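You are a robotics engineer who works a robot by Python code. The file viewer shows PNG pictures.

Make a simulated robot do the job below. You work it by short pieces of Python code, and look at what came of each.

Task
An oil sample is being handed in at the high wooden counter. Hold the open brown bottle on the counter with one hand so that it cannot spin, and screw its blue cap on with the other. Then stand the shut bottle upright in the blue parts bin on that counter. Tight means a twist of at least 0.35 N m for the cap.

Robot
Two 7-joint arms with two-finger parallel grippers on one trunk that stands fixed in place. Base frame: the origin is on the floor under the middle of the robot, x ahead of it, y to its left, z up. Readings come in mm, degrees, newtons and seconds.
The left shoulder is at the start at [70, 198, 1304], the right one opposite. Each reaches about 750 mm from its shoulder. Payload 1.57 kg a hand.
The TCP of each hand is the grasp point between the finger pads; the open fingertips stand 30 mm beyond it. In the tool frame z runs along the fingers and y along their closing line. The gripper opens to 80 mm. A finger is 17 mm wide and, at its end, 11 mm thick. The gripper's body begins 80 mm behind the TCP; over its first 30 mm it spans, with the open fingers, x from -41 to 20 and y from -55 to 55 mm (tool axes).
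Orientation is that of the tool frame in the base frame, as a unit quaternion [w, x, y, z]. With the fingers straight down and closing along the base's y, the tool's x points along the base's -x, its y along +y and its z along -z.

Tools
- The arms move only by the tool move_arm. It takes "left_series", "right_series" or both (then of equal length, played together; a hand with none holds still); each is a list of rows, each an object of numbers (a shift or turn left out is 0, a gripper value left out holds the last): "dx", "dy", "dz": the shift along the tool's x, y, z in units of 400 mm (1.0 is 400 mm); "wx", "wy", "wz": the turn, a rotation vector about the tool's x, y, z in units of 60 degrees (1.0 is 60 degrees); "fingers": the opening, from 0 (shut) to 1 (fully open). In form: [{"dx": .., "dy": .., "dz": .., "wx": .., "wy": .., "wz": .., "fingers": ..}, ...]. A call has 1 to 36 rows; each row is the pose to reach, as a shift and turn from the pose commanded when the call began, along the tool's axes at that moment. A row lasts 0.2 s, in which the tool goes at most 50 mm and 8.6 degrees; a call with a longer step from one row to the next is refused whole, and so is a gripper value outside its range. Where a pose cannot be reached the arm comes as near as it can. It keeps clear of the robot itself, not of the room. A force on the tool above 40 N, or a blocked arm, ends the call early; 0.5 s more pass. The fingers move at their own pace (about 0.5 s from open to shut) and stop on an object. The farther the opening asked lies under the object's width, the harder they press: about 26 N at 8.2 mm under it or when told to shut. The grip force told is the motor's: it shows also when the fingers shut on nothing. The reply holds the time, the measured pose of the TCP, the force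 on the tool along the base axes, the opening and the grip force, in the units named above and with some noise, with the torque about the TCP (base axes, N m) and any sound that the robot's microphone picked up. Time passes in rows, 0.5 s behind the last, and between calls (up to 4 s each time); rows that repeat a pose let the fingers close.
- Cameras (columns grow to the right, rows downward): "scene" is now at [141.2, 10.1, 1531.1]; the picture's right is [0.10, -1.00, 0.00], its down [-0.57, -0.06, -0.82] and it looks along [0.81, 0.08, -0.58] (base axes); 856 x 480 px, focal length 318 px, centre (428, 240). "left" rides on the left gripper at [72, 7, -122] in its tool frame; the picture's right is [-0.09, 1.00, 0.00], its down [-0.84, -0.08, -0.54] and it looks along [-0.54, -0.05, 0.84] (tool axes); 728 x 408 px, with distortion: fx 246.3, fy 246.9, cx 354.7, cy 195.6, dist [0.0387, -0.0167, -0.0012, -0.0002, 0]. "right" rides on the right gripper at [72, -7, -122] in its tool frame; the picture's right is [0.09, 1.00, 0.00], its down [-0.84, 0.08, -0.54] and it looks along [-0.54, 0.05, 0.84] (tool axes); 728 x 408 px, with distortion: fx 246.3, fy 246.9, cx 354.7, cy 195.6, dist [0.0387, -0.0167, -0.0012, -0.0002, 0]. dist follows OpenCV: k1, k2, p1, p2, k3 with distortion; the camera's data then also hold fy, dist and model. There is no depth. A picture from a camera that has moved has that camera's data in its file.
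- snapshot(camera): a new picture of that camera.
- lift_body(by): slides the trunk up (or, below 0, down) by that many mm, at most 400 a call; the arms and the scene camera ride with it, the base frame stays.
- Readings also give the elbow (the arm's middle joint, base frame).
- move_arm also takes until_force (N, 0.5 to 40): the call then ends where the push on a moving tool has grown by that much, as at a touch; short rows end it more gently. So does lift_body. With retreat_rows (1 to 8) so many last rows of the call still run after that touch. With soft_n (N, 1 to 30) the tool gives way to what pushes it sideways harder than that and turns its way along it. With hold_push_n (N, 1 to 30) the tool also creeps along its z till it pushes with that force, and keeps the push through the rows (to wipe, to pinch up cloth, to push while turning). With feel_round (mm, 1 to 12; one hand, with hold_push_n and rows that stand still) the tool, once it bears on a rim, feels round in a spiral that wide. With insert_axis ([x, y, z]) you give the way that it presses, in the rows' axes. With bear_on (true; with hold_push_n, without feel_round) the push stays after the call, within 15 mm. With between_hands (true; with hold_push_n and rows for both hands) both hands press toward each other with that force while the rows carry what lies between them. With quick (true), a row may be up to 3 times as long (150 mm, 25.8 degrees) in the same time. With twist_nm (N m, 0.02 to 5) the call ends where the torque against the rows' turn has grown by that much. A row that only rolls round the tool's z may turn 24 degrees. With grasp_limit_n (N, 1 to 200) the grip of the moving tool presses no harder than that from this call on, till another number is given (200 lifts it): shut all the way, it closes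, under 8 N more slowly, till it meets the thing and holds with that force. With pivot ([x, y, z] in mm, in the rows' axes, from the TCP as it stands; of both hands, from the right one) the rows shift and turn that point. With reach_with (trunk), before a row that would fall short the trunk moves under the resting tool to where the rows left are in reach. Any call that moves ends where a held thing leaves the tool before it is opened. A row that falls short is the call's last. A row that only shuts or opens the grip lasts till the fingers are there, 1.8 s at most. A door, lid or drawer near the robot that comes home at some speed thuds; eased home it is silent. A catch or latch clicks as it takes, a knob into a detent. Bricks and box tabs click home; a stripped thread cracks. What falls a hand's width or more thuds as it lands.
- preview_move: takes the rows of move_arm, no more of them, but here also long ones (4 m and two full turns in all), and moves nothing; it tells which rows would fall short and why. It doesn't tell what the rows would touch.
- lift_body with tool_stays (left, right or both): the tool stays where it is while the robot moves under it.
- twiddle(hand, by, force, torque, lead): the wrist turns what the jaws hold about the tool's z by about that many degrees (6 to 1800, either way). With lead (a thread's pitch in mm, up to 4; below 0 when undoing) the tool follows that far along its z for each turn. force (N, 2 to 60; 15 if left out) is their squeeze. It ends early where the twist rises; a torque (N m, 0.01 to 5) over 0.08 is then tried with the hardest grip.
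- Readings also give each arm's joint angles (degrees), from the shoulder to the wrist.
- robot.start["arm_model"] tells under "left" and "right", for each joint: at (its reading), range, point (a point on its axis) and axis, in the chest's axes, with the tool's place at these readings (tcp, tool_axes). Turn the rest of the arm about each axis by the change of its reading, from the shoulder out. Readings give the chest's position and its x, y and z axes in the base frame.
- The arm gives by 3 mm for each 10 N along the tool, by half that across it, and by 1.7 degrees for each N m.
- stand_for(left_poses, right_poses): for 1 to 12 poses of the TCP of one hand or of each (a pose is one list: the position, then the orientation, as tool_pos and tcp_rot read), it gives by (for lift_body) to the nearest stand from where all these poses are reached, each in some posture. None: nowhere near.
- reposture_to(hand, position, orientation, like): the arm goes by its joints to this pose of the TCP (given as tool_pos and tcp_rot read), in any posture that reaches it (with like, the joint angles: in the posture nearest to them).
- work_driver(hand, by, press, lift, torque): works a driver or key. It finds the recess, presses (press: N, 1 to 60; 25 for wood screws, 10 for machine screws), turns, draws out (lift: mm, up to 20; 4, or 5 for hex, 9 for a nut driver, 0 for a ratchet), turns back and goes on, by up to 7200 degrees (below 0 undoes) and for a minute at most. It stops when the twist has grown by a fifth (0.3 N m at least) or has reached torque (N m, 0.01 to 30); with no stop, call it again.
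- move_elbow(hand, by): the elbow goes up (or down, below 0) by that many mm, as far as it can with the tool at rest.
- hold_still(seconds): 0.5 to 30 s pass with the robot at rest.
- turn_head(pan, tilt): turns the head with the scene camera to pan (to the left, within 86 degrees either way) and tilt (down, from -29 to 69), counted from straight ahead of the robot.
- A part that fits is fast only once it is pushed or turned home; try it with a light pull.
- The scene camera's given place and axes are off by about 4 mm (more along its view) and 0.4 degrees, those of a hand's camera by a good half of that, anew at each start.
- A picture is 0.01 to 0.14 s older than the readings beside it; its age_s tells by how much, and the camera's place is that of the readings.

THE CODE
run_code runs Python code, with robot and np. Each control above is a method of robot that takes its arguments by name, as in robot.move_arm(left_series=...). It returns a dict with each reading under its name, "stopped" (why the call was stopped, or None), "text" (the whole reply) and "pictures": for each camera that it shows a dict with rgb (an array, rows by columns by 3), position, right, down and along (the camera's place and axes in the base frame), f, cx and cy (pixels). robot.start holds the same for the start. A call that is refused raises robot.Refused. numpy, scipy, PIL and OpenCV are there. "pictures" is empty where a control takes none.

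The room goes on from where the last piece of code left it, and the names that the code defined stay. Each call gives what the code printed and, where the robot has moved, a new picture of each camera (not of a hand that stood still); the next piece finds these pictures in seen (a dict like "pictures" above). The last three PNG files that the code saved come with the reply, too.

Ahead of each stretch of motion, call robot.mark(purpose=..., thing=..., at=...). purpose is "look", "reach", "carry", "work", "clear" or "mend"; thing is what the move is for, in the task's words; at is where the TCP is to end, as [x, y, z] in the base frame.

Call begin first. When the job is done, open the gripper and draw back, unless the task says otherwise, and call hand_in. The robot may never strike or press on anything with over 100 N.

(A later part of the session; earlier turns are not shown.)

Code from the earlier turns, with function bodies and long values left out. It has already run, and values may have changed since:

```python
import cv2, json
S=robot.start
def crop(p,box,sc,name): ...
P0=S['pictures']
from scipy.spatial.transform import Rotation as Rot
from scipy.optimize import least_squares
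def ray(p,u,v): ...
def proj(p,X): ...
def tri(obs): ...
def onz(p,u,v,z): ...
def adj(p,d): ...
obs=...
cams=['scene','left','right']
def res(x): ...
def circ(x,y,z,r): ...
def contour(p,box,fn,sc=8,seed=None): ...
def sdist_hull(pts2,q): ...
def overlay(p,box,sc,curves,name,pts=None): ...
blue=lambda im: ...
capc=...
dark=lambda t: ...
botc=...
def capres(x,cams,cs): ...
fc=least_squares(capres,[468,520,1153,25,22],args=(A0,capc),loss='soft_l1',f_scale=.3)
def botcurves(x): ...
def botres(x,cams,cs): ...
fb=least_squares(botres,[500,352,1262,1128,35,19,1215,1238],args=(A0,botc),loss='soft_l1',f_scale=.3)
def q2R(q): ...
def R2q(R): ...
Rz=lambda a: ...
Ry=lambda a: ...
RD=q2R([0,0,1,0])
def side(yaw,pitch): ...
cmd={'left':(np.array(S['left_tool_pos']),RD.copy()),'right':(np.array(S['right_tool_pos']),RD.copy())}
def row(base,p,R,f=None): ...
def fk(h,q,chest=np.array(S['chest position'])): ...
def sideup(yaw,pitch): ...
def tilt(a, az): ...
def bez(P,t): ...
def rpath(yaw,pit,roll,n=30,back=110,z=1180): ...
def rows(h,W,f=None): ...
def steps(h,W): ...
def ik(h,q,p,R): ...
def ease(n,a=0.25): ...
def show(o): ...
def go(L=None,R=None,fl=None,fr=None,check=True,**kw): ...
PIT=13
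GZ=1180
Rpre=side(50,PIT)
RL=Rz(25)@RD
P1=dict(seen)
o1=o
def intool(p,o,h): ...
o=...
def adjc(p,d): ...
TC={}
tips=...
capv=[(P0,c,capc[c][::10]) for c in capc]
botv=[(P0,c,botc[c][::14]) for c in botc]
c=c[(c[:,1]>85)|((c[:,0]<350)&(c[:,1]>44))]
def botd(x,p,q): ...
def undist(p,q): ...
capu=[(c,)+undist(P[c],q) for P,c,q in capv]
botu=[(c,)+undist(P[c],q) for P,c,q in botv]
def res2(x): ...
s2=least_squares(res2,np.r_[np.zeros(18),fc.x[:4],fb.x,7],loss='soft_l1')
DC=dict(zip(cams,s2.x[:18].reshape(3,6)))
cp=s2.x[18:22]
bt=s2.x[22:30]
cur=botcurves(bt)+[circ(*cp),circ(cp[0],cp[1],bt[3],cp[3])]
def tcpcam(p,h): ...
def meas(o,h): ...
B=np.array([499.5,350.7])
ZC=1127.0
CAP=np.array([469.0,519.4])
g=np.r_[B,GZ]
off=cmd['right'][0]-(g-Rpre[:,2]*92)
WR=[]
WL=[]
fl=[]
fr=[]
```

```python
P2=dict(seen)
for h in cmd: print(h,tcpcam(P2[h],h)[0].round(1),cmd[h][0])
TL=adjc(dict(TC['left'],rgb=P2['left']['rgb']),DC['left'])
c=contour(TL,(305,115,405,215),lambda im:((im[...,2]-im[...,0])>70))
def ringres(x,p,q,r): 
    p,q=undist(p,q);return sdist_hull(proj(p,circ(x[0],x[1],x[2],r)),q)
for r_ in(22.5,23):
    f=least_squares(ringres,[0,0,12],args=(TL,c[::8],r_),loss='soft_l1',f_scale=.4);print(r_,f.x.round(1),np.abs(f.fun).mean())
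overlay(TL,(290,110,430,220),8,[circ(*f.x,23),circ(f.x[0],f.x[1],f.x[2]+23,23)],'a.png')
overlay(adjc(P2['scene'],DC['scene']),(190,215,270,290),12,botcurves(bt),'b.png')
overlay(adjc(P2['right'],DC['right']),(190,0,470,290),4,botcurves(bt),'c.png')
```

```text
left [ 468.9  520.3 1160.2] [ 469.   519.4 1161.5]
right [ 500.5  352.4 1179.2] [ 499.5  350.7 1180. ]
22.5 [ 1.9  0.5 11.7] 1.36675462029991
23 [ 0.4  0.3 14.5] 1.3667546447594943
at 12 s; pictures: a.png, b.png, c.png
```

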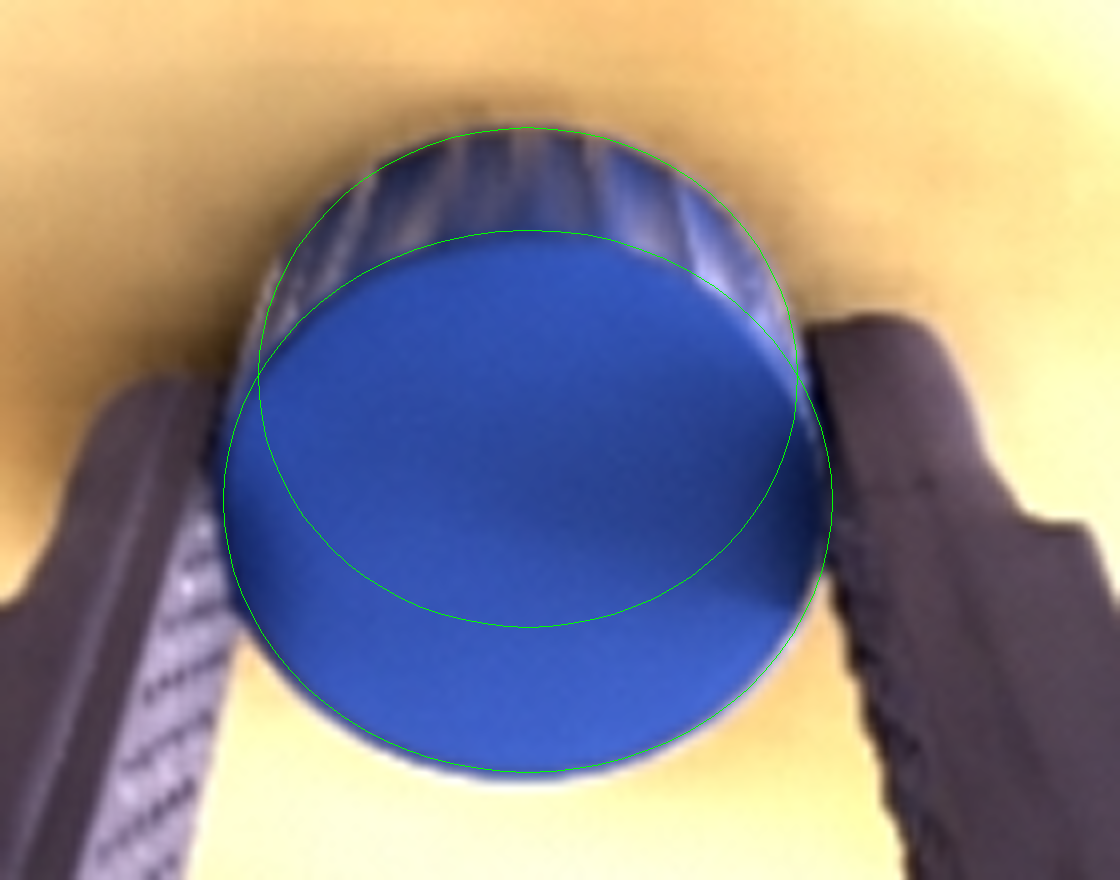

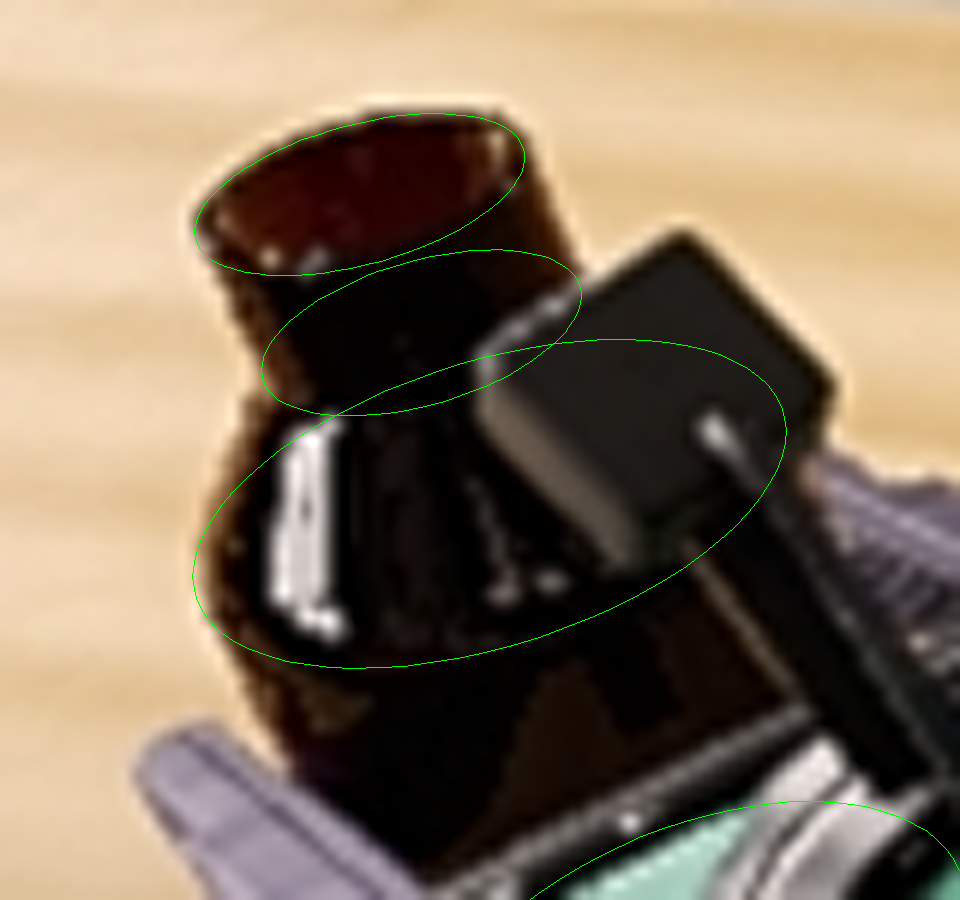

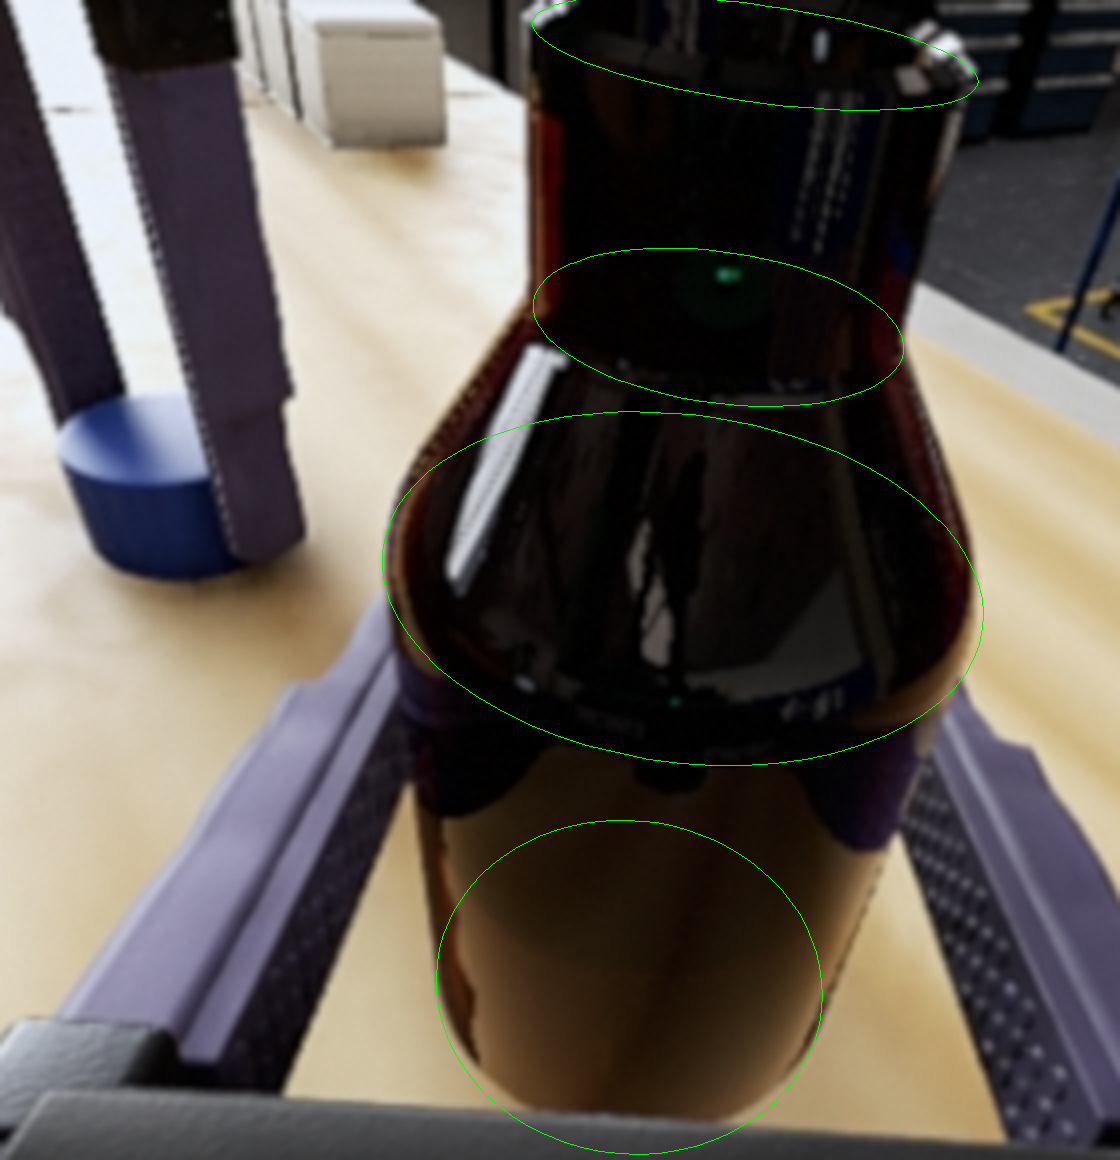

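```python
def along(P,n,a=.25):
    T=np.linspace(0,1,300);X=np.array([bez(P,t) for t in T]);L=np.r_[0,np.cumsum(np.linalg.norm(np.diff(X,axis=0),axis=1))]
    return [bez(P,np.interp(e*L[-1],L,T)) for e in ease(n,a)]
pts=along([cmd['left'][0],[469,517,1290],[485,430,1320],[499,353,1345],[499.3,350.5,1304]],17)
for p in pts: print(p.round(),round(np.linalg.norm(p[:2]-B)),round(p[2]-35))
robot.mark(purpose='carry',thing='blue cap',at=[499.5,350.7,1285])
o3=go([(p,RL) for p in pts])
```

```text
[ 469.  519. 1164.] 171 1129
[ 469.  519. 1172.] 171 1137
[ 469.  518. 1184.] 170 1149
[ 470.  515. 1202.] 167 1167
[ 471.  509. 1223.] 161 1188
[ 472.  500. 1243.] 152 1208
[ 474.  489. 1261.] 141 1226
[ 477.  475. 1278.] 126 1243
[ 480.  459. 1292.] 110 1257
[ 483.  441. 1304.] 92 1269
[ 486.  422. 1313.] 72 1278
[ 490.  402. 1320.] 52 1285
[ 494.  381. 1323.] 30 1288
[ 497.  363. 1321.] 13 1286
[ 499.  353. 1314.] 3 1279
[ 499.  351. 1307.] 0 1272
[ 499.  350. 1304.] 0 1269
time_s: 15.8
left_tool_pos: [501.2, 352.4, 1305.3]
left_tcp_rot: [0.001, -0.217, 0.976, 0.001]
left_force: [0.8, 0.0, 0.6]
left_torque: [0.0, -0.02, 0.04]
left_width: 46.0
left_finger_force: 26.1
left_joint angles: [132.4, -11.0, 110.7, 68.1, 48.0, 96.5, 153.2]
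left_elbow: [259.7, 174.0, 1467.7]
right_tool_pos: [501.0, 349.2, 1180.4]
right_tcp_rot: [-0.291, 0.693, 0.366, 0.549]
right_force: [0.7, -0.5, -0.2]
right_torque: [0.01, -0.03, 0.01]
right_width: 69.3
right_finger_force: 25.3
right_joint angles: [91.3, -19.9, -120.2, 56.0, -15.0, -18.6, -50.7]
right_elbow: [296.1, -93.1, 1296.0]
left joints allow a turn about the tool's z of: [340.0, -20.0]
trunk travel left (down, up): [-877.0, 63.0]
chest position: [4.0, 2.6, 1303.2]
chest axes: [[1.0, 0.0, -0.0034], [0.0, 1.0, -0.0019], [0.0034, 0.0019, 1.0]]
head pan, tilt: [5.5, 35.0]
at 16 s; pictures: scene, left
```

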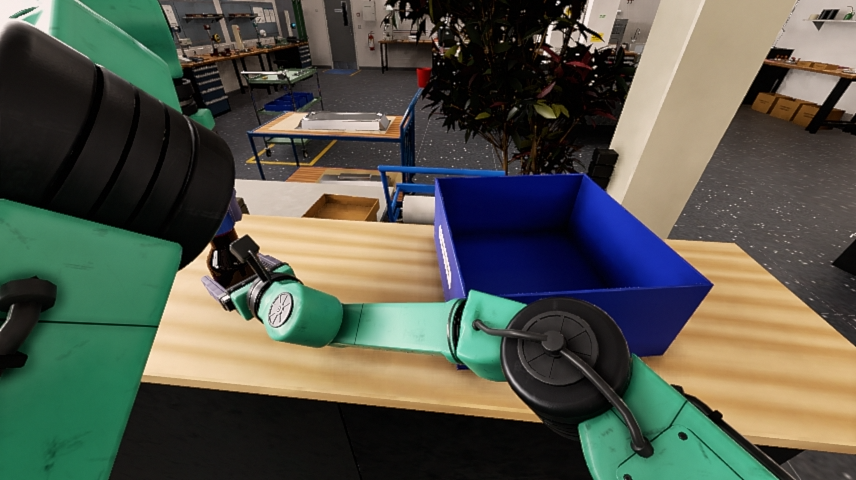

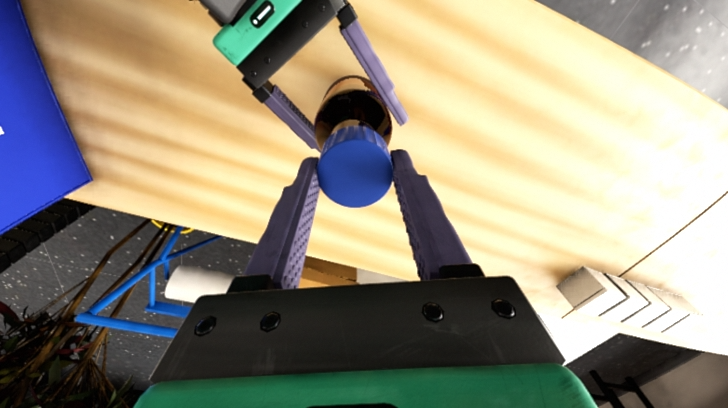

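```python
P3=dict(seen);P3['right']=robot.snapshot(camera='right')['pictures']['right']
pt,Rt=tcpcam(P3['left'],'left');print(pt.round(1),Rt[:,2].round(4))
capc3=[circ(0,0,z,23)@Rt.T+pt for z in(12,35)]
AL=adjc(P3['left'],DC['left'])
overlay(AL,(295,60,415,215),8,botcurves(bt)[:3]+capc3,'a.png')
overlay(adjc(P3['right'],DC['right']),(280,0,480,110),6,botcurves(bt)[2:]+capc3,'b.png')
overlay(adjc(P3['scene'],DC['scene']),(190,185,270,270),12,botcurves(bt)[2:]+capc3,'c.png')
```

```text
[ 500.6  351.  1303. ] [-1.400e-03  4.000e-04 -9.999e-01]
at 16 s; pictures: a.png, b.png, c.png
```

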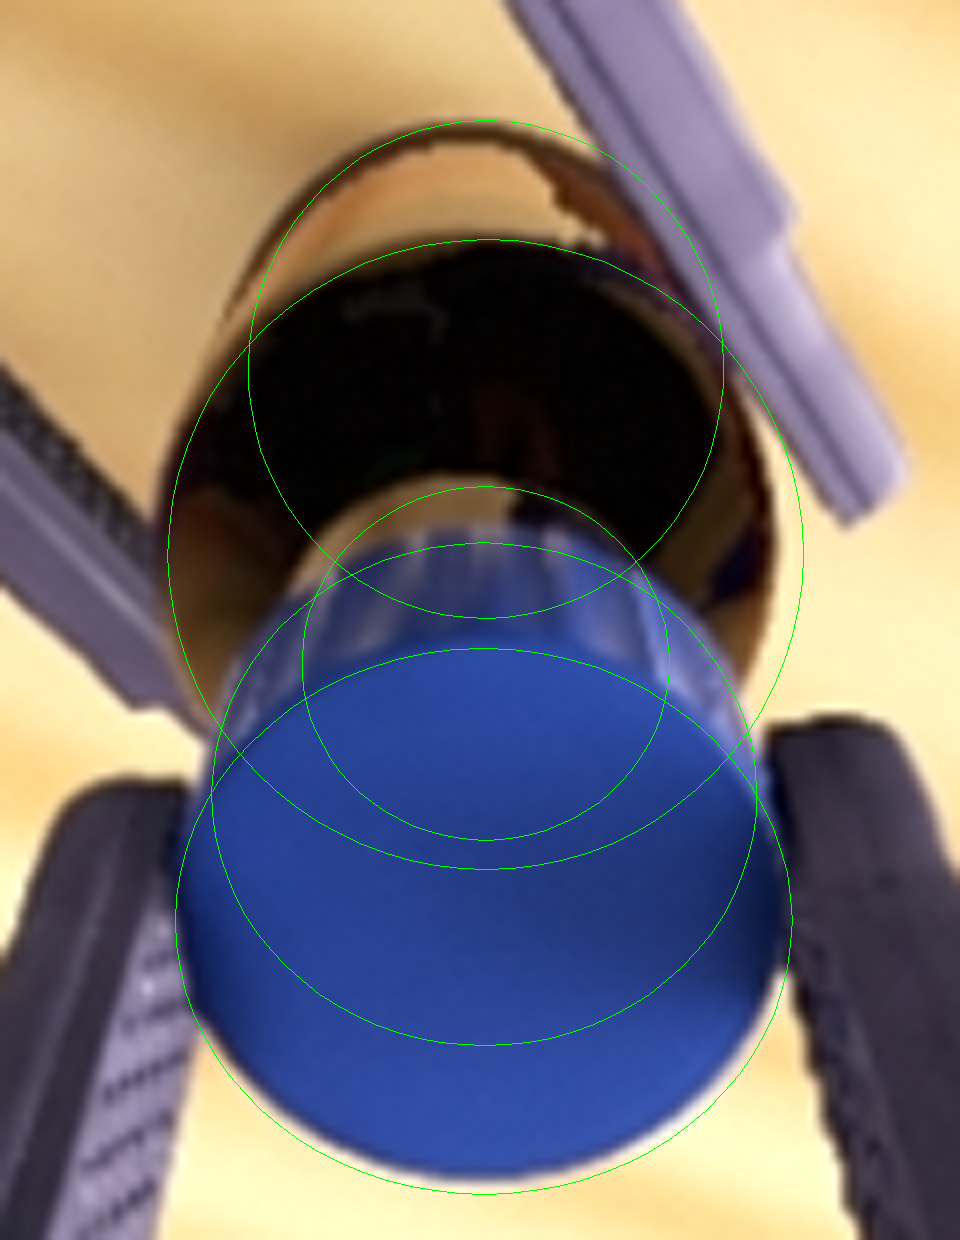

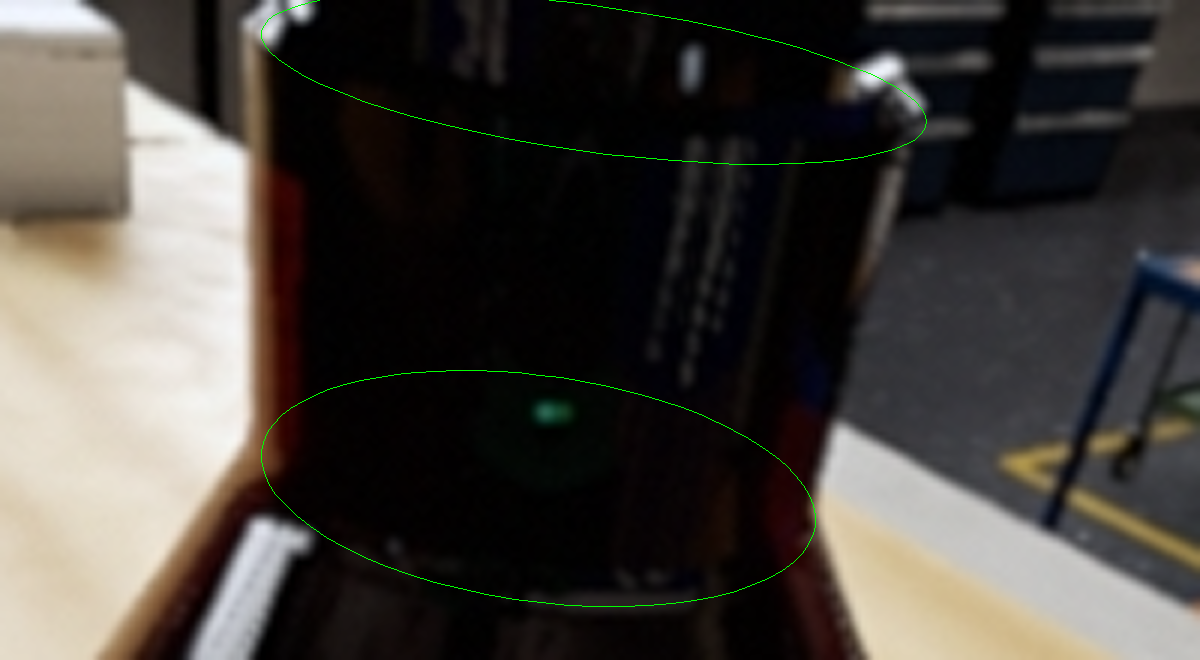

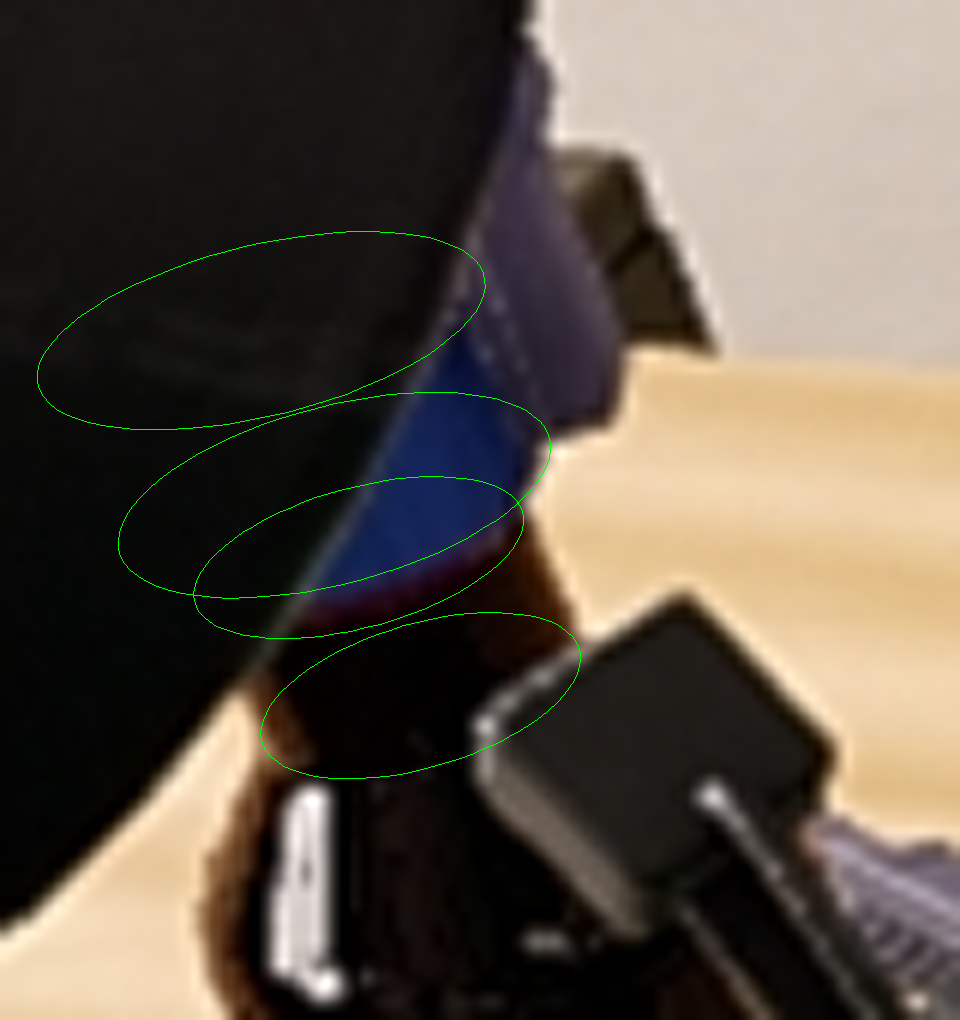

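```python
p0=cmd['left'][0].copy();sh=RL[:,1]*-1.6+RL[:,0]*0.2
W=[(p0+sh*min(1,(i+1)/2)-[0,0,d],RL) for i,d in enumerate([1.5,3.5,6,9,12,15,18,20,22,24,26,28,30,32,34])]
robot.mark(purpose='carry',thing='blue cap',at=[500,349.5,1280])
o4=go(W,until_force=4)
```

```text
time_s: 18.5
left_tool_pos: [501.7, 349.8, 1281.2]
left_tcp_rot: [-0.002, -0.217, 0.976, -0.001]
left_force: [0.7, -1.9, 0.7]
left_torque: [-0.11, -0.02, -0.02]
left_width: 46.0
left_finger_force: 25.7
left_joint angles: [131.2, -13.0, 111.6, 72.9, 49.1, 93.2, 151.8]
left_elbow: [264.1, 167.6, 1463.5]
right_tool_pos: [501.5, 350.8, 1179.6]
right_tcp_rot: [-0.291, 0.693, 0.367, 0.549]
right_force: [1.2, 1.8, 0.8]
right_torque: [0.0, 0.0, -0.03]
right_width: 69.3
right_finger_force: 25.6
right_joint angles: [91.2, -19.9, -120.2, 55.9, -15.1, -18.5, -50.7]
right_elbow: [296.1, -93.1, 1296.0]
left joints allow a turn about the tool's z of: [340.0, -20.0]
trunk travel left (down, up): [-877.0, 63.0]
chest position: [4.8, 0.6, 1303.8]
chest axes: [[1.0, 0.0, -0.0033], [0.0, 1.0, -0.0017], [0.0033, 0.0017, 1.0]]
head pan, tilt: [5.5, 35.0]
stopped in row 11 (left hand): the force on the tool changed by as much as was asked; the commanded pose now lies on the row's line, as far along as the tool got
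at 19 s; pictures: scene, left
```

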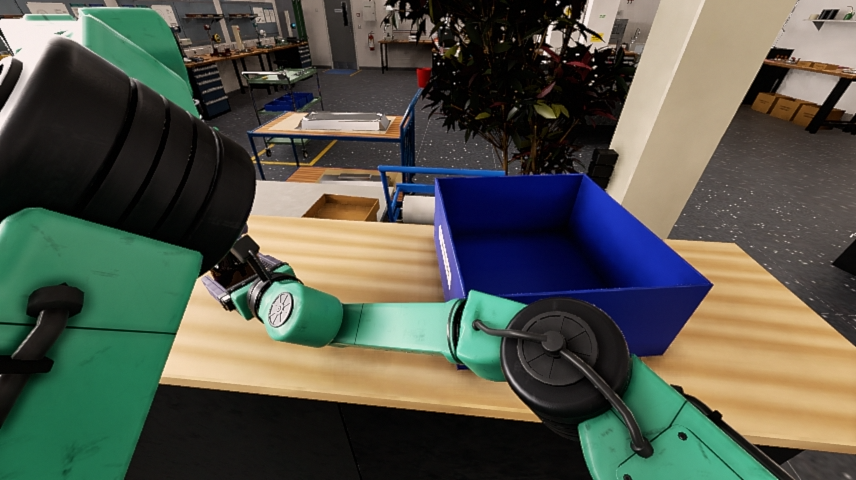

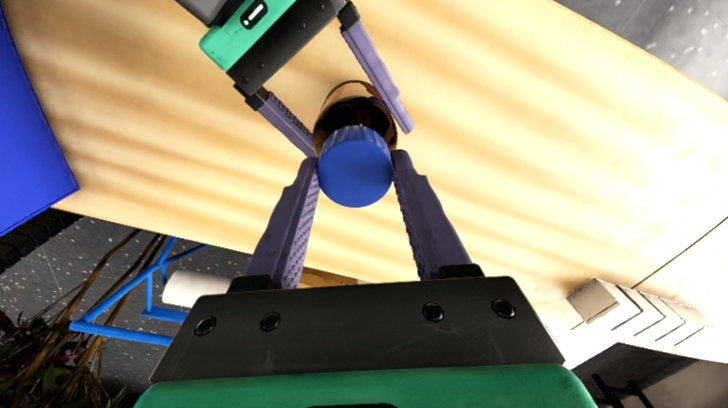

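```python
P4=dict(seen);P4['right']=robot.snapshot(camera='right')['pictures']['right']
overlay(adjc(P4['right'],DC['right']),(250,0,510,150),5,[circ(499.5,350.7,1245,23)],'b.png')
crop(P4['left'],(295,60,415,215),6,'a.png')
```

```text
at 19 s; pictures: b.png, a.png
```

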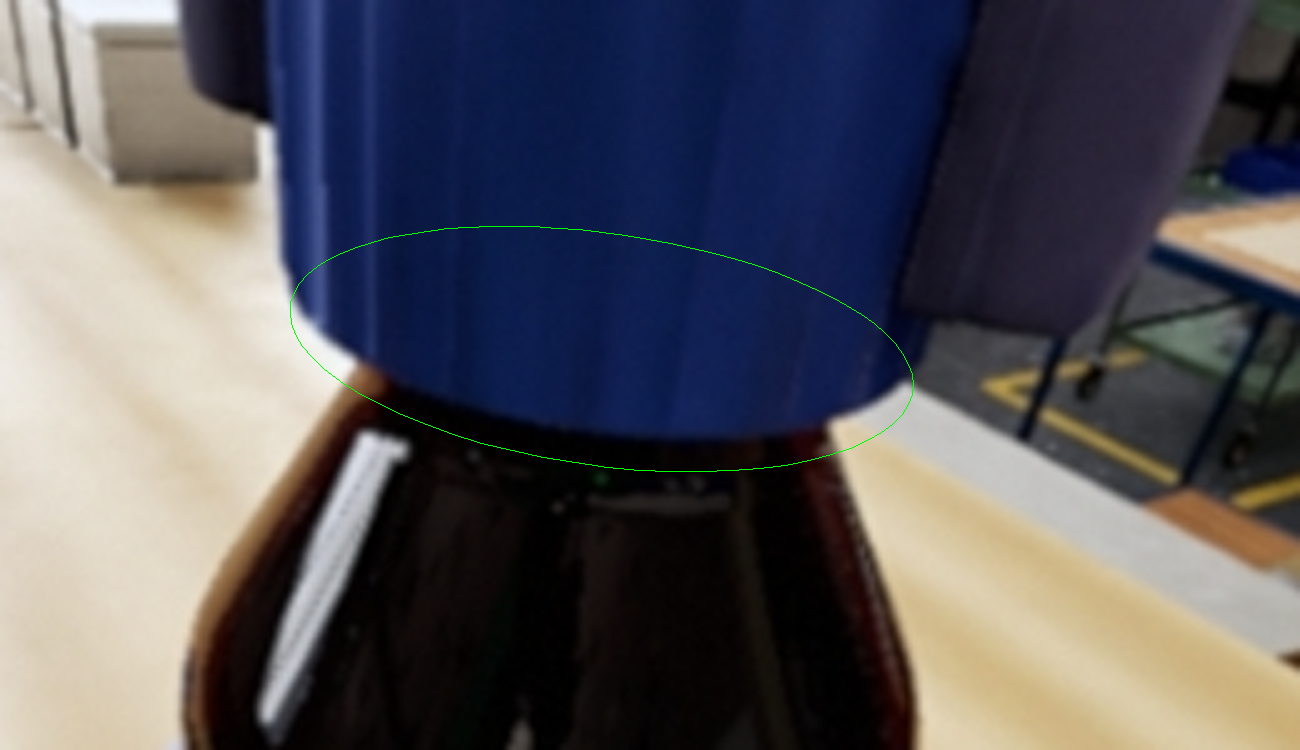

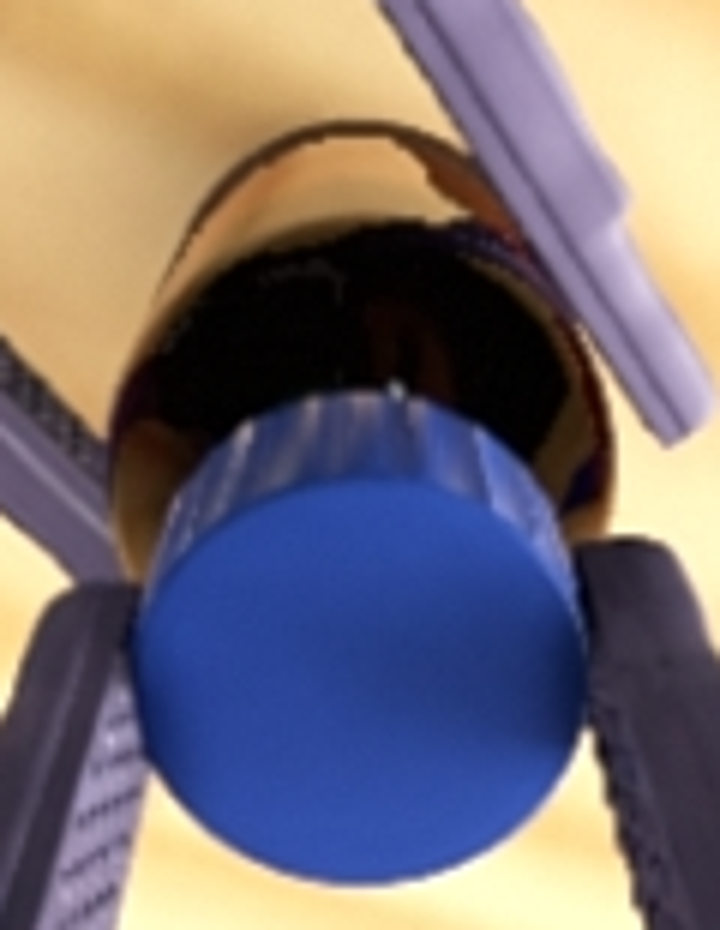

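```python
ang=320*ease(34,.06)
ser=[{'wz':float(a/60)} for a in ang]
t=robot.preview_move(left_series=ser)['text'];print(t)
if 'every row' in t:
    robot.mark(purpose='work',thing='blue cap',at=[501,350,1278])
    o5=robot.move_arm(left_series=ser,hold_push_n=5,twist_nm=0.3,pivot=[0.8,0,0]);show(o5)
    pr=robot.snapshot(camera='right')['pictures']['right']
    overlay(adjc(pr,DC['right']),(250,0,510,150),5,[circ(499.5,350.7,1245,23)],'b.png')
```

```text
every row is in reach
time_s: 25.7
left_tool_pos: [501.5, 349.6, 1278.2]
left_tcp_rot: [-0.001, -0.536, 0.844, -0.001]
left_force: [1.0, -0.6, 4.0]
left_torque: [-0.25, 0.01, 0.06]
left_width: 46.0
left_finger_force: 26.2
left_joint angles: [147.7, 7.6, 147.9, 65.8, 11.1, 82.8, -147.9]
left_elbow: [221.4, 247.1, 1500.5]
right_tool_pos: [501.6, 350.4, 1179.6]
right_tcp_rot: [-0.291, 0.693, 0.365, 0.549]
right_force: [-0.2, -0.8, -0.3]
right_torque: [0.03, -0.02, -0.01]
right_width: 69.3
right_finger_force: 25.7
right_joint angles: [91.1, -19.8, -120.2, 55.9, -15.0, -18.6, -50.7]
right_elbow: [296.1, -93.1, 1296.0]
left joints allow a turn about the tool's z of: [20.0, -350.0]
trunk travel left (down, up): [-877.0, 63.0]
chest position: [4.7, 0.5, 1303.8]
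chest axes: [[1.0, 0.0, -0.0033], [0.0, 1.0, -0.0015], [0.0033, 0.0015, 1.0]]
head pan, tilt: [5.5, 35.0]
at 26 s; pictures: scene, left, b.png
```

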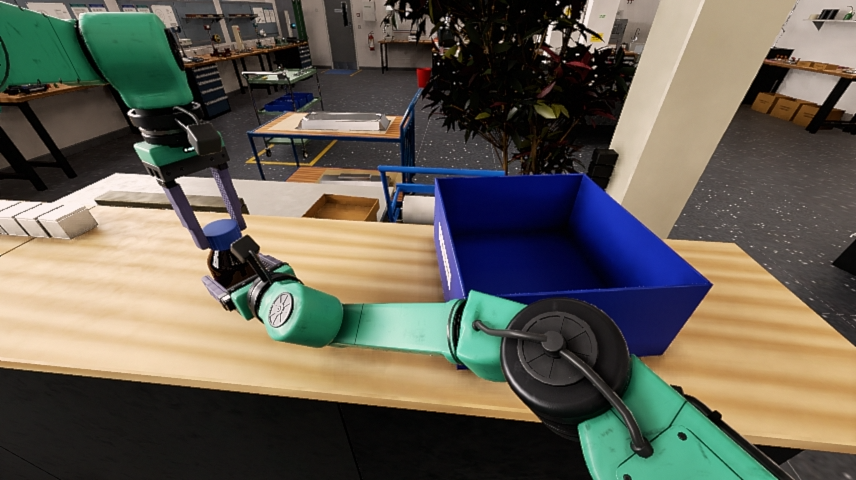

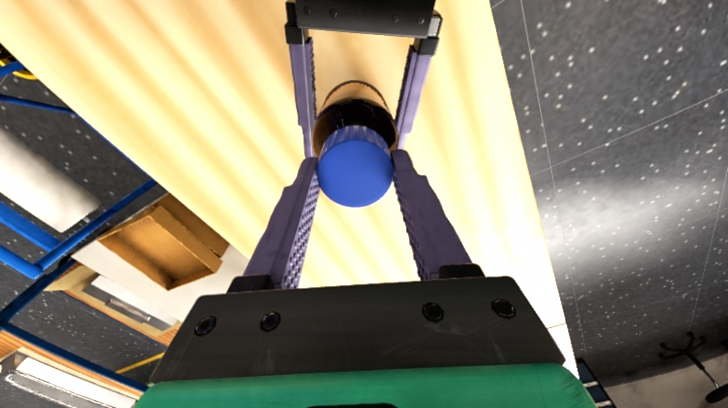

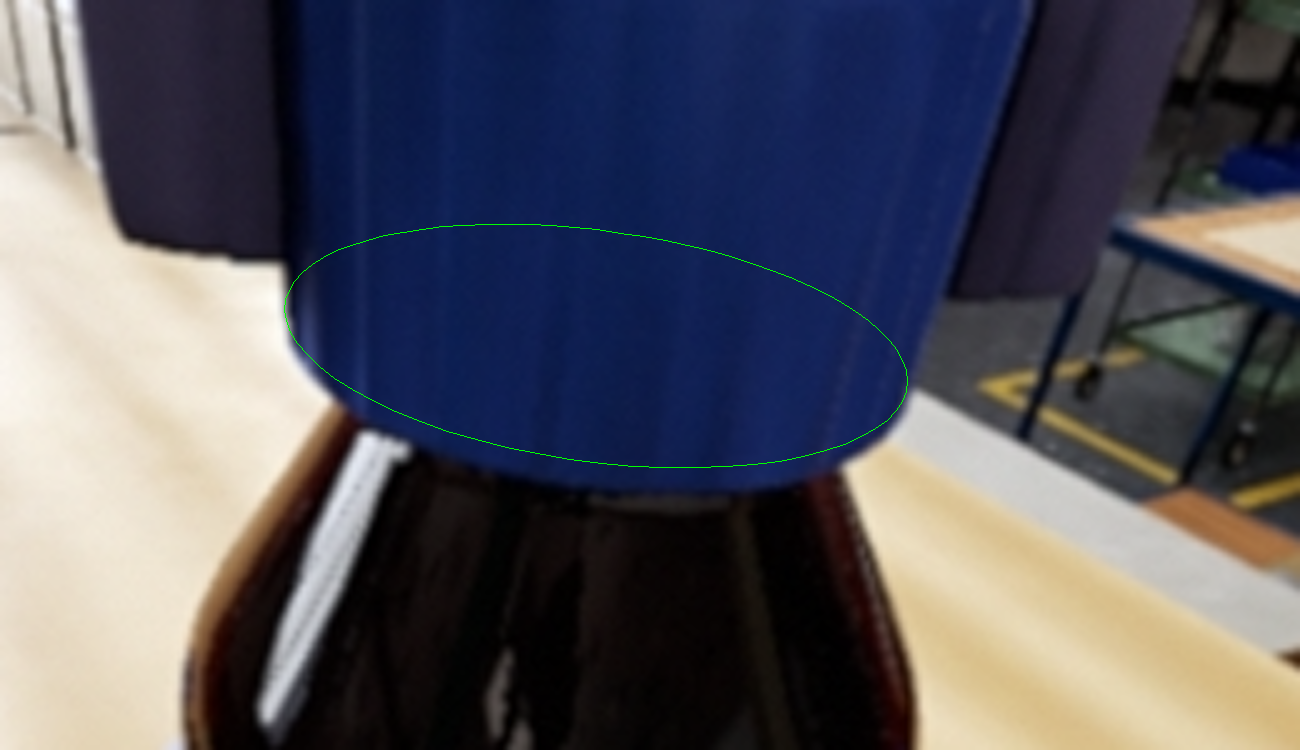

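```python
back=-200*ease(11,.2)
ser=[{'fingers':0.72}]+[{'wz':float(a/60),'fingers':0.72} for a in back]+[{'wz':float(back[-1]/60),'fingers':0.0}]
t=robot.preview_move(left_series=ser)['text'];print(t,np.abs(np.diff(back)).max())
if 'every row' in t:
    robot.mark(purpose='work',thing='blue cap',at=[501,350,1277])
    o6=robot.move_arm(left_series=ser);show(o6)
    if not o6['stopped'] and 44<o6['left_width']<48 and o6['left_finger_force']>22:
        ser=[{'wz':float(a/60)} for a in 200*ease(27,.06)]
        o7=robot.move_arm(left_series=ser,hold_push_n=5,twist_nm=0.4);show(o7)
        pr=robot.snapshot(camera='right')['pictures']['right']
        overlay(adjc(pr,DC['right']),(250,0,510,150),5,[circ(499.5,350.7,1245,23)],'b.png')
```

```text
every row is in reach 22.680412371134054
time_s: 29.9
left_tool_pos: [501.8, 350.7, 1277.3]
left_tcp_rot: [0.0, 0.738, 0.675, -0.003]
left_force: [-2.0, -0.4, 0.2]
left_torque: [-0.02, 0.05, 0.06]
left_width: 45.3
left_finger_force: 25.9
left_joint angles: [125.3, -15.7, 103.2, 74.7, 56.7, 96.6, 27.9]
left_elbow: [276.1, 157.2, 1443.1]
right_tool_pos: [502.0, 350.6, 1179.6]
right_tcp_rot: [-0.29, 0.694, 0.366, 0.548]
right_force: [0.6, 0.9, 0.3]
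right_torque: [-0.05, 0.05, -0.05]
right_width: 69.3
right_finger_force: 26.4
right_joint angles: [91.2, -19.9, -120.3, 55.8, -14.8, -18.4, -50.7]
right_elbow: [296.1, -93.1, 1296.0]
left joints allow a turn about the tool's z of: [220.0, -150.0]
trunk travel left (down, up): [-877.0, 63.0]
chest position: [4.8, 0.5, 1303.9]
chest axes: [[1.0, 0.0, -0.0033], [0.0, 1.0, -0.0015], [0.0033, 0.0015, 1.0]]
head pan, tilt: [5.5, 35.0]
time_s: 33.5
left_tool_pos: [501.5, 350.2, 1276.6]
left_tcp_rot: [0.001, 0.989, -0.146, 0.001]
left_force: [-1.4, -0.1, 1.0]
left_torque: [0.08, 0.01, -0.49]
left_width: 45.3
left_finger_force: 25.9
left_joint angles: [133.6, -11.6, 116.4, 73.3, 45.4, 90.2, -68.2]
left_elbow: [257.5, 175.0, 1468.9]
right_tool_pos: [501.6, 351.2, 1179.7]
right_tcp_rot: [-0.29, 0.693, 0.368, 0.547]
right_force: [0.4, 1.3, 0.0]
right_torque: [0.09, 0.07, 0.49]
right_width: 69.3
right_finger_force: 26.3
right_joint angles: [91.1, -20.0, -120.2, 55.5, -15.0, -18.0, -50.7]
right_elbow: [294.0, -89.6, 1294.5]
left joints allow a turn about the tool's z of: [120.0, -250.0]
trunk travel left (down, up): [-877.0, 63.0]
chest position: [4.5, 0.6, 1303.8]
chest axes: [[1.0, 0.0001, -0.003], [-0.0001, 1.0, -0.0016], [0.003, 0.0016, 1.0]]
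head pan, tilt: [5.5, 35.0]
stopped in row 15 (left hand): the torque grew by the amount asked; the commanded pose is now the measured one
at 33 s; pictures: scene, left, b.png
```

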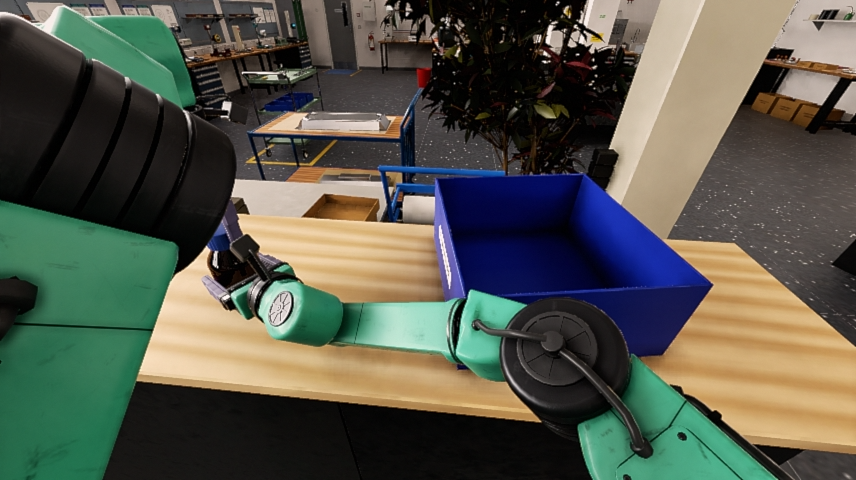

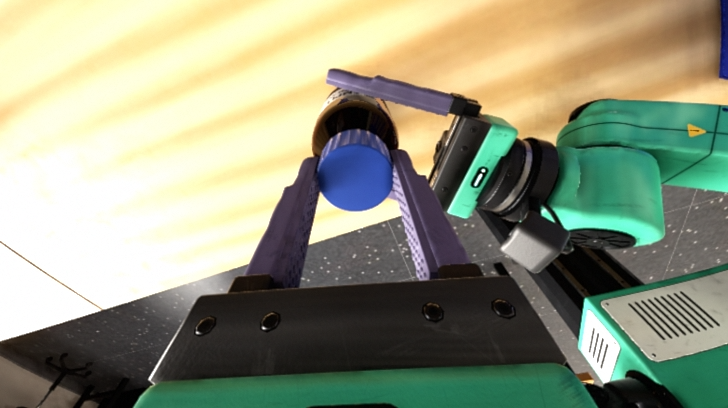

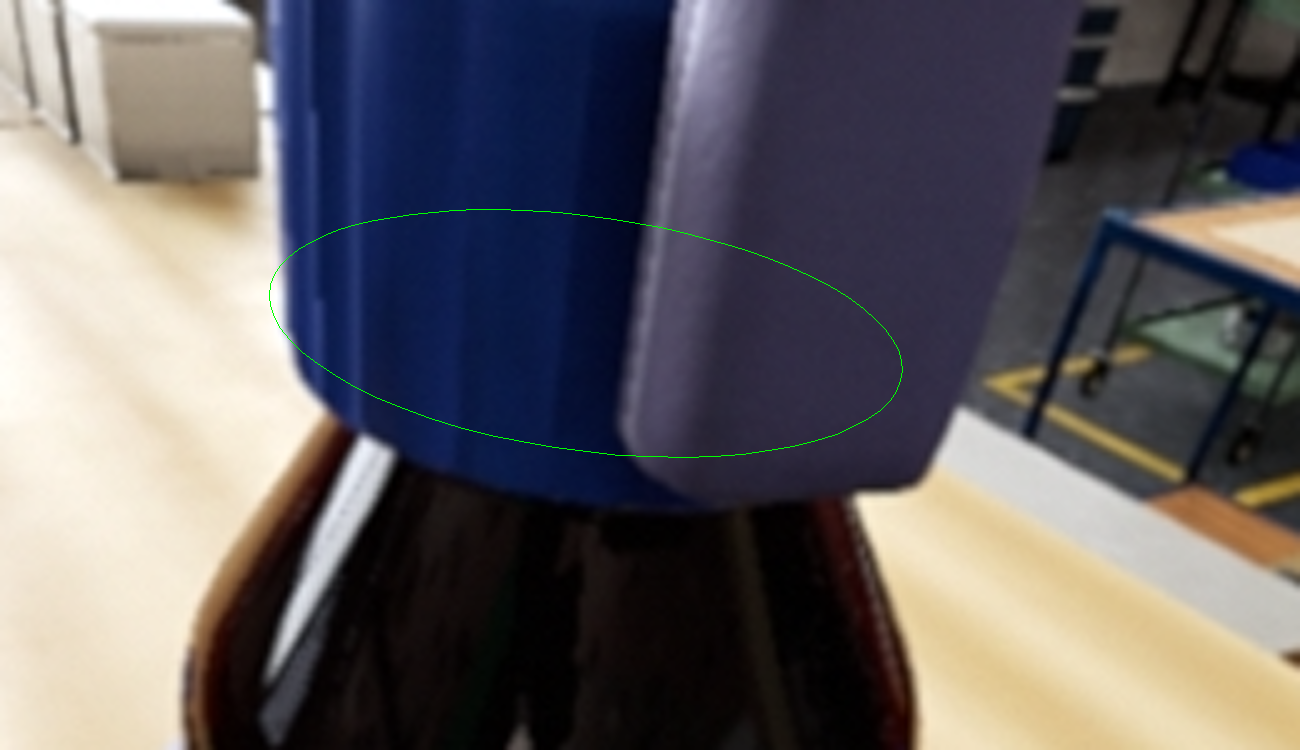

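```python
robot.mark(purpose='work',thing='blue cap',at=[501.5,350,1276.5])
o8=robot.move_arm(left_series=[{'wz':a/60} for a in(1.2,2.4,3.4,4.3,5.0)],twist_nm=1.2);show(o8)
```

```text
time_s: 34.6
left_tool_pos: [501.3, 350.2, 1276.6]
left_tcp_rot: [0.002, 0.985, -0.173, 0.001]
left_force: [0.1, -2.2, 0.5]
left_torque: [0.06, 0.0, 0.56]
left_width: 45.3
left_finger_force: 26.3
left_joint angles: [133.7, -11.1, 116.9, 72.8, 45.1, 90.0, -71.1]
left_elbow: [259.2, 174.3, 1470.0]
right_tool_pos: [501.7, 351.0, 1179.7]
right_tcp_rot: [-0.28, 0.7, 0.357, 0.552]
right_force: [-3.7, 1.9, 2.7]
right_torque: [-0.02, 0.05, -0.52]
right_width: 69.3
right_finger_force: 26.1
right_joint angles: [92.7, -21.2, -122.3, 56.3, -10.9, -20.6, -51.1]
right_elbow: [293.3, -88.1, 1301.8]
left joints allow a turn about the tool's z of: [110.0, -250.0]
trunk travel left (down, up): [-877.0, 63.0]
chest position: [3.7, 1.5, 1304.0]
chest axes: [[1.0, 0.0, -0.0021], [0.0, 1.0, -0.0014], [0.0021, 0.0014, 1.0]]
head pan, tilt: [5.5, 35.0]
at 35 s; pictures: scene, left
```

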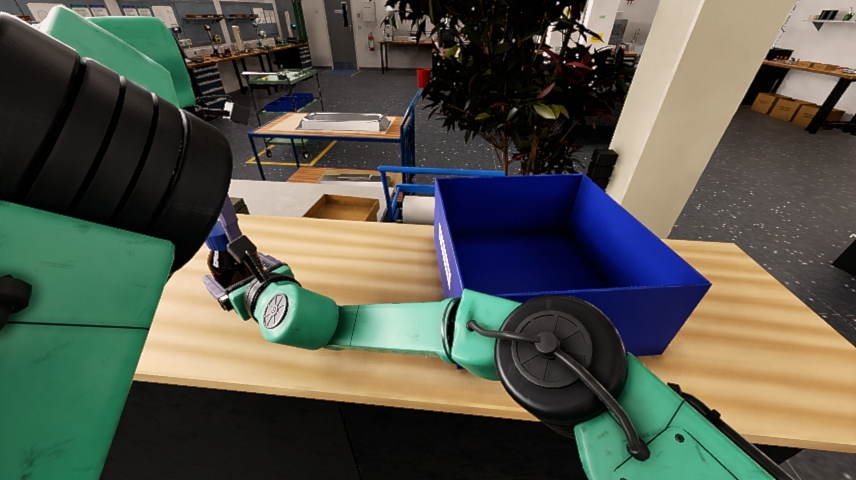

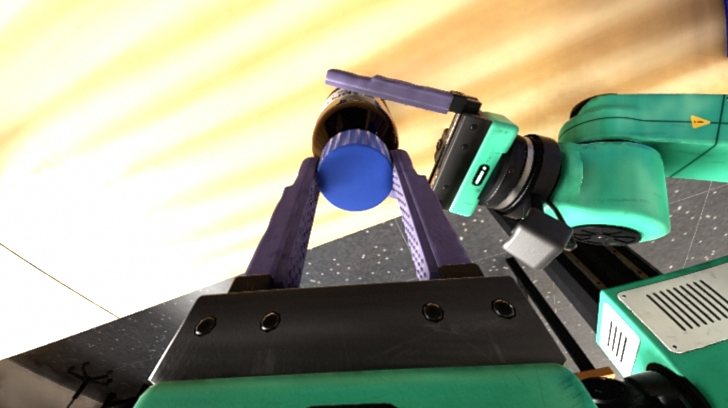

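```python
AC={c:adjc(P0[c],DC[c]) for c in cams}
for n in('FLb','FLt','BRt'): print(n,tri([(AC[c],)+uv for c,uv in obs[n].items()]))
ZR=1264
bin_=np.array([onz(AC['scene'],*uv,ZR) for uv in(obs['FLt']['scene'],obs['FRt']['scene'],obs['BRt']['scene'],(435,178.5))]);print(bin_)
def wall(p):
    return [round(float(np.cross(np.r_[(b-a)[:2],0],np.r_[(np.array(p)[:2]-a[:2]),0])[2]/np.linalg.norm(b-a))) for a,b in zip(bin_,np.roll(bin_,-1,0))]
T=np.array([498,-80.]);print(wall(T))
pl,Rl=meas(o8,'left');yawL=np.degrees(np.arctan2(-Rl[1,0],-Rl[0,0]))-1.0;print(yawL)
RL2=Rz(yawL)@RD;cmd['left']=(np.array([501.3,350.2,1276.6]),RL2)
cmd['right']=(np.array([501.5,350.7,1179.7]),sideup(56,PIT))
g=cmd['right'][0];Rg=cmd['right'][1]
pts=along([g,g-Rg[:,2]*90,g-Rg[:,2]*130,[372,205,1200]],12)
WR=[(g,Rg)]+[(p,sideup(56-4*e,PIT)) for p,e in zip(pts,ease(12))]
q=o8['right_joint angles']
for p,R in WR[::2]:
    q=ik('right',q,p,R);P_=fk('right',q)[2];print(p.round(),'bottle in tool',(R.T@(g-p)).round(),q.round(),P_[3].round(),P_[5].round())
print(robot.preview_move(right_series=rows('right',WR))['text'])
HB=1276.6-ZC
def carry(tl,n=26):
    b0=np.r_[cmd0[:2],ZC+60]
    pts=along([b0,[500,345,1290],[495,230,1305],[492,60,1305],[497,-70,1305],[T[0],T[1],1300],[T[0],T[1],1255]],n)
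    W=[]
    for b in pts:
        a=tl*np.interp(b[1],[-80,-60,60,300],[.6,1,.8,0]);R=tilt(a,-28)@RL2
        W.append((b-R[:,2]*HB,R))
    return W,pts
cmd0=cmd['left'][0].copy()
for tl in(5,8,11):
    W,pts=carry(tl,18);W+=[(np.r_[T,1200+HB],RL2),(np.r_[T,1122+HB],RL2)]
    WL=[cmd['left']]*3+[(p-[0,0,60],R) for p,R in W];WRR=[WR[4],WR[8]]+[WR[-1]]*(len(WL)-2)
    print(tl,robot.preview_move(left_series=rows('left',WL),right_series=rows('right',WRR))['text'])
for b in pts: print(b.round(),wall(b))
```

```text
FLb (array([ 399.6,   -8. , 1124.4]), [1.0, 0.8, 0.2])
FLt (array([ 400.5,   -7.5, 1262. ]), [0.7, 1.1, 0.5])
BRt (array([ 767. , -245.2, 1262.6]), [0.2, 0.2])
[[ 397.6   -7.4 1264. ]
 [ 449.5 -299.8 1264. ]
 [ 764.3 -244.1 1264. ]
 [ 709.1   50.1 1264. ]]
[86, 208, 231, 90]
159.0772407993014
[ 502.  351. 1180.] bottle in tool [0. 0. 0.] [  89.  -21. -119.   53.  -17.  -17.  -51.] [ 295.  -88. 1288.] [ 387.  181. 1227.]
[ 493.  339. 1183.] bottle in tool [ 0. -0. 15.] [  92.  -17. -120.   61.  -15.  -21.  -51.] [ 302. -102. 1301.] [ 378.  170. 1230.]
[ 471.  306. 1192.] bottle in tool [ 0. -1. 55.] [  99.   -9. -121.   79.  -12.  -30.  -52.] [ 312. -135. 1329.] [ 353.  139. 1239.]
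[ 445.  271. 1200.] bottle in tool [ 2. -1. 99.] [ 104.   -2. -122.   95.  -10.  -37.  -52.] [ 315. -166. 1351.] [ 325.  106. 1247.]
[ 415.  239. 1203.] bottle in tool [  9.   2. 143.] [ 108.    4. -123.  108.   -9.  -45.  -53.] [ 314. -191. 1366.] [ 292.   76. 1251.]
[ 384.  214. 1202.] bottle in tool [ 19.   9. 181.] [ 109.    7. -125.  119.   -9.  -53.  -53.] [ 312. -206. 1373.] [ 259.   52. 1249.]
[ 372.  205. 1200.] bottle in tool [ 24.  12. 194.] [ 110.    8. -125.  123.  -10.  -56.  -53.] [ 312. -210. 1374.] [ 246.   44. 1247.]
every row is in reach
5 left hand would fall short: row 13, 14, 15, 16, 17, 18, 19, 20, 21, 22, 23 (row 13: the arm would meet the robot's body; short by 34.0 mm and 1.0 degrees; another posture of the arm reaches the last pose; with reach_with the robot looks for a place from which the rows are in reach)
8 left hand would fall short: row 13, 14, 15, 16, 17, 18, 19, 20, 21, 22, 23 (row 13: the arm would meet the robot's body; short by 35.0 mm and 1.0 degrees; another posture of the arm reaches the last pose; with reach_with the robot looks for a place from which the rows are in reach)
11 left hand would fall short: row 12, 13, 14, 15, 16, 17, 18, 19, 20, 21, 22, 23 (row 12: the arm would meet the robot's body; short by 12.0 mm and 0.0 degrees; another posture of the arm reaches the last pose; with reach_with the robot looks for a place from which the rows are in reach)
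[ 501.  350. 1191.] [164, 631, 149, -333]
[ 501.  348. 1203.] [164, 629, 150, -331]
[ 501.  341. 1223.] [162, 622, 151, -324]
[ 500.  324. 1246.] [158, 605, 155, -307]
[ 499.  292. 1266.] [152, 575, 162, -277]
[ 498.  258. 1279.] [145, 540, 170, -242]
[ 497.  221. 1287.] [138, 505, 177, -207]
[ 496.  184. 1293.] [131, 469, 185, -171]
[ 496.  147. 1297.] [124, 432, 192, -134]
[ 495.  110. 1300.] [117, 396, 199, -98]
[ 495.   73. 1301.] [110, 359, 206, -61]
[ 496.   36. 1301.] [104, 322, 212, -25]
[ 4.96e+02 -1.00e+00  1.30e+03] [98, 286, 219, 12]
[ 497.  -39. 1296.] [92, 249, 225, 49]
[ 497.  -66. 1287.] [88, 222, 229, 76]
[ 498.  -79. 1271.] [86, 209, 231, 88]
[ 498.  -80. 1259.] [86, 208, 231, 90]
[ 498.  -80. 1255.] [86, 208, 231, 90]
at 35 s; pictures: scene
```

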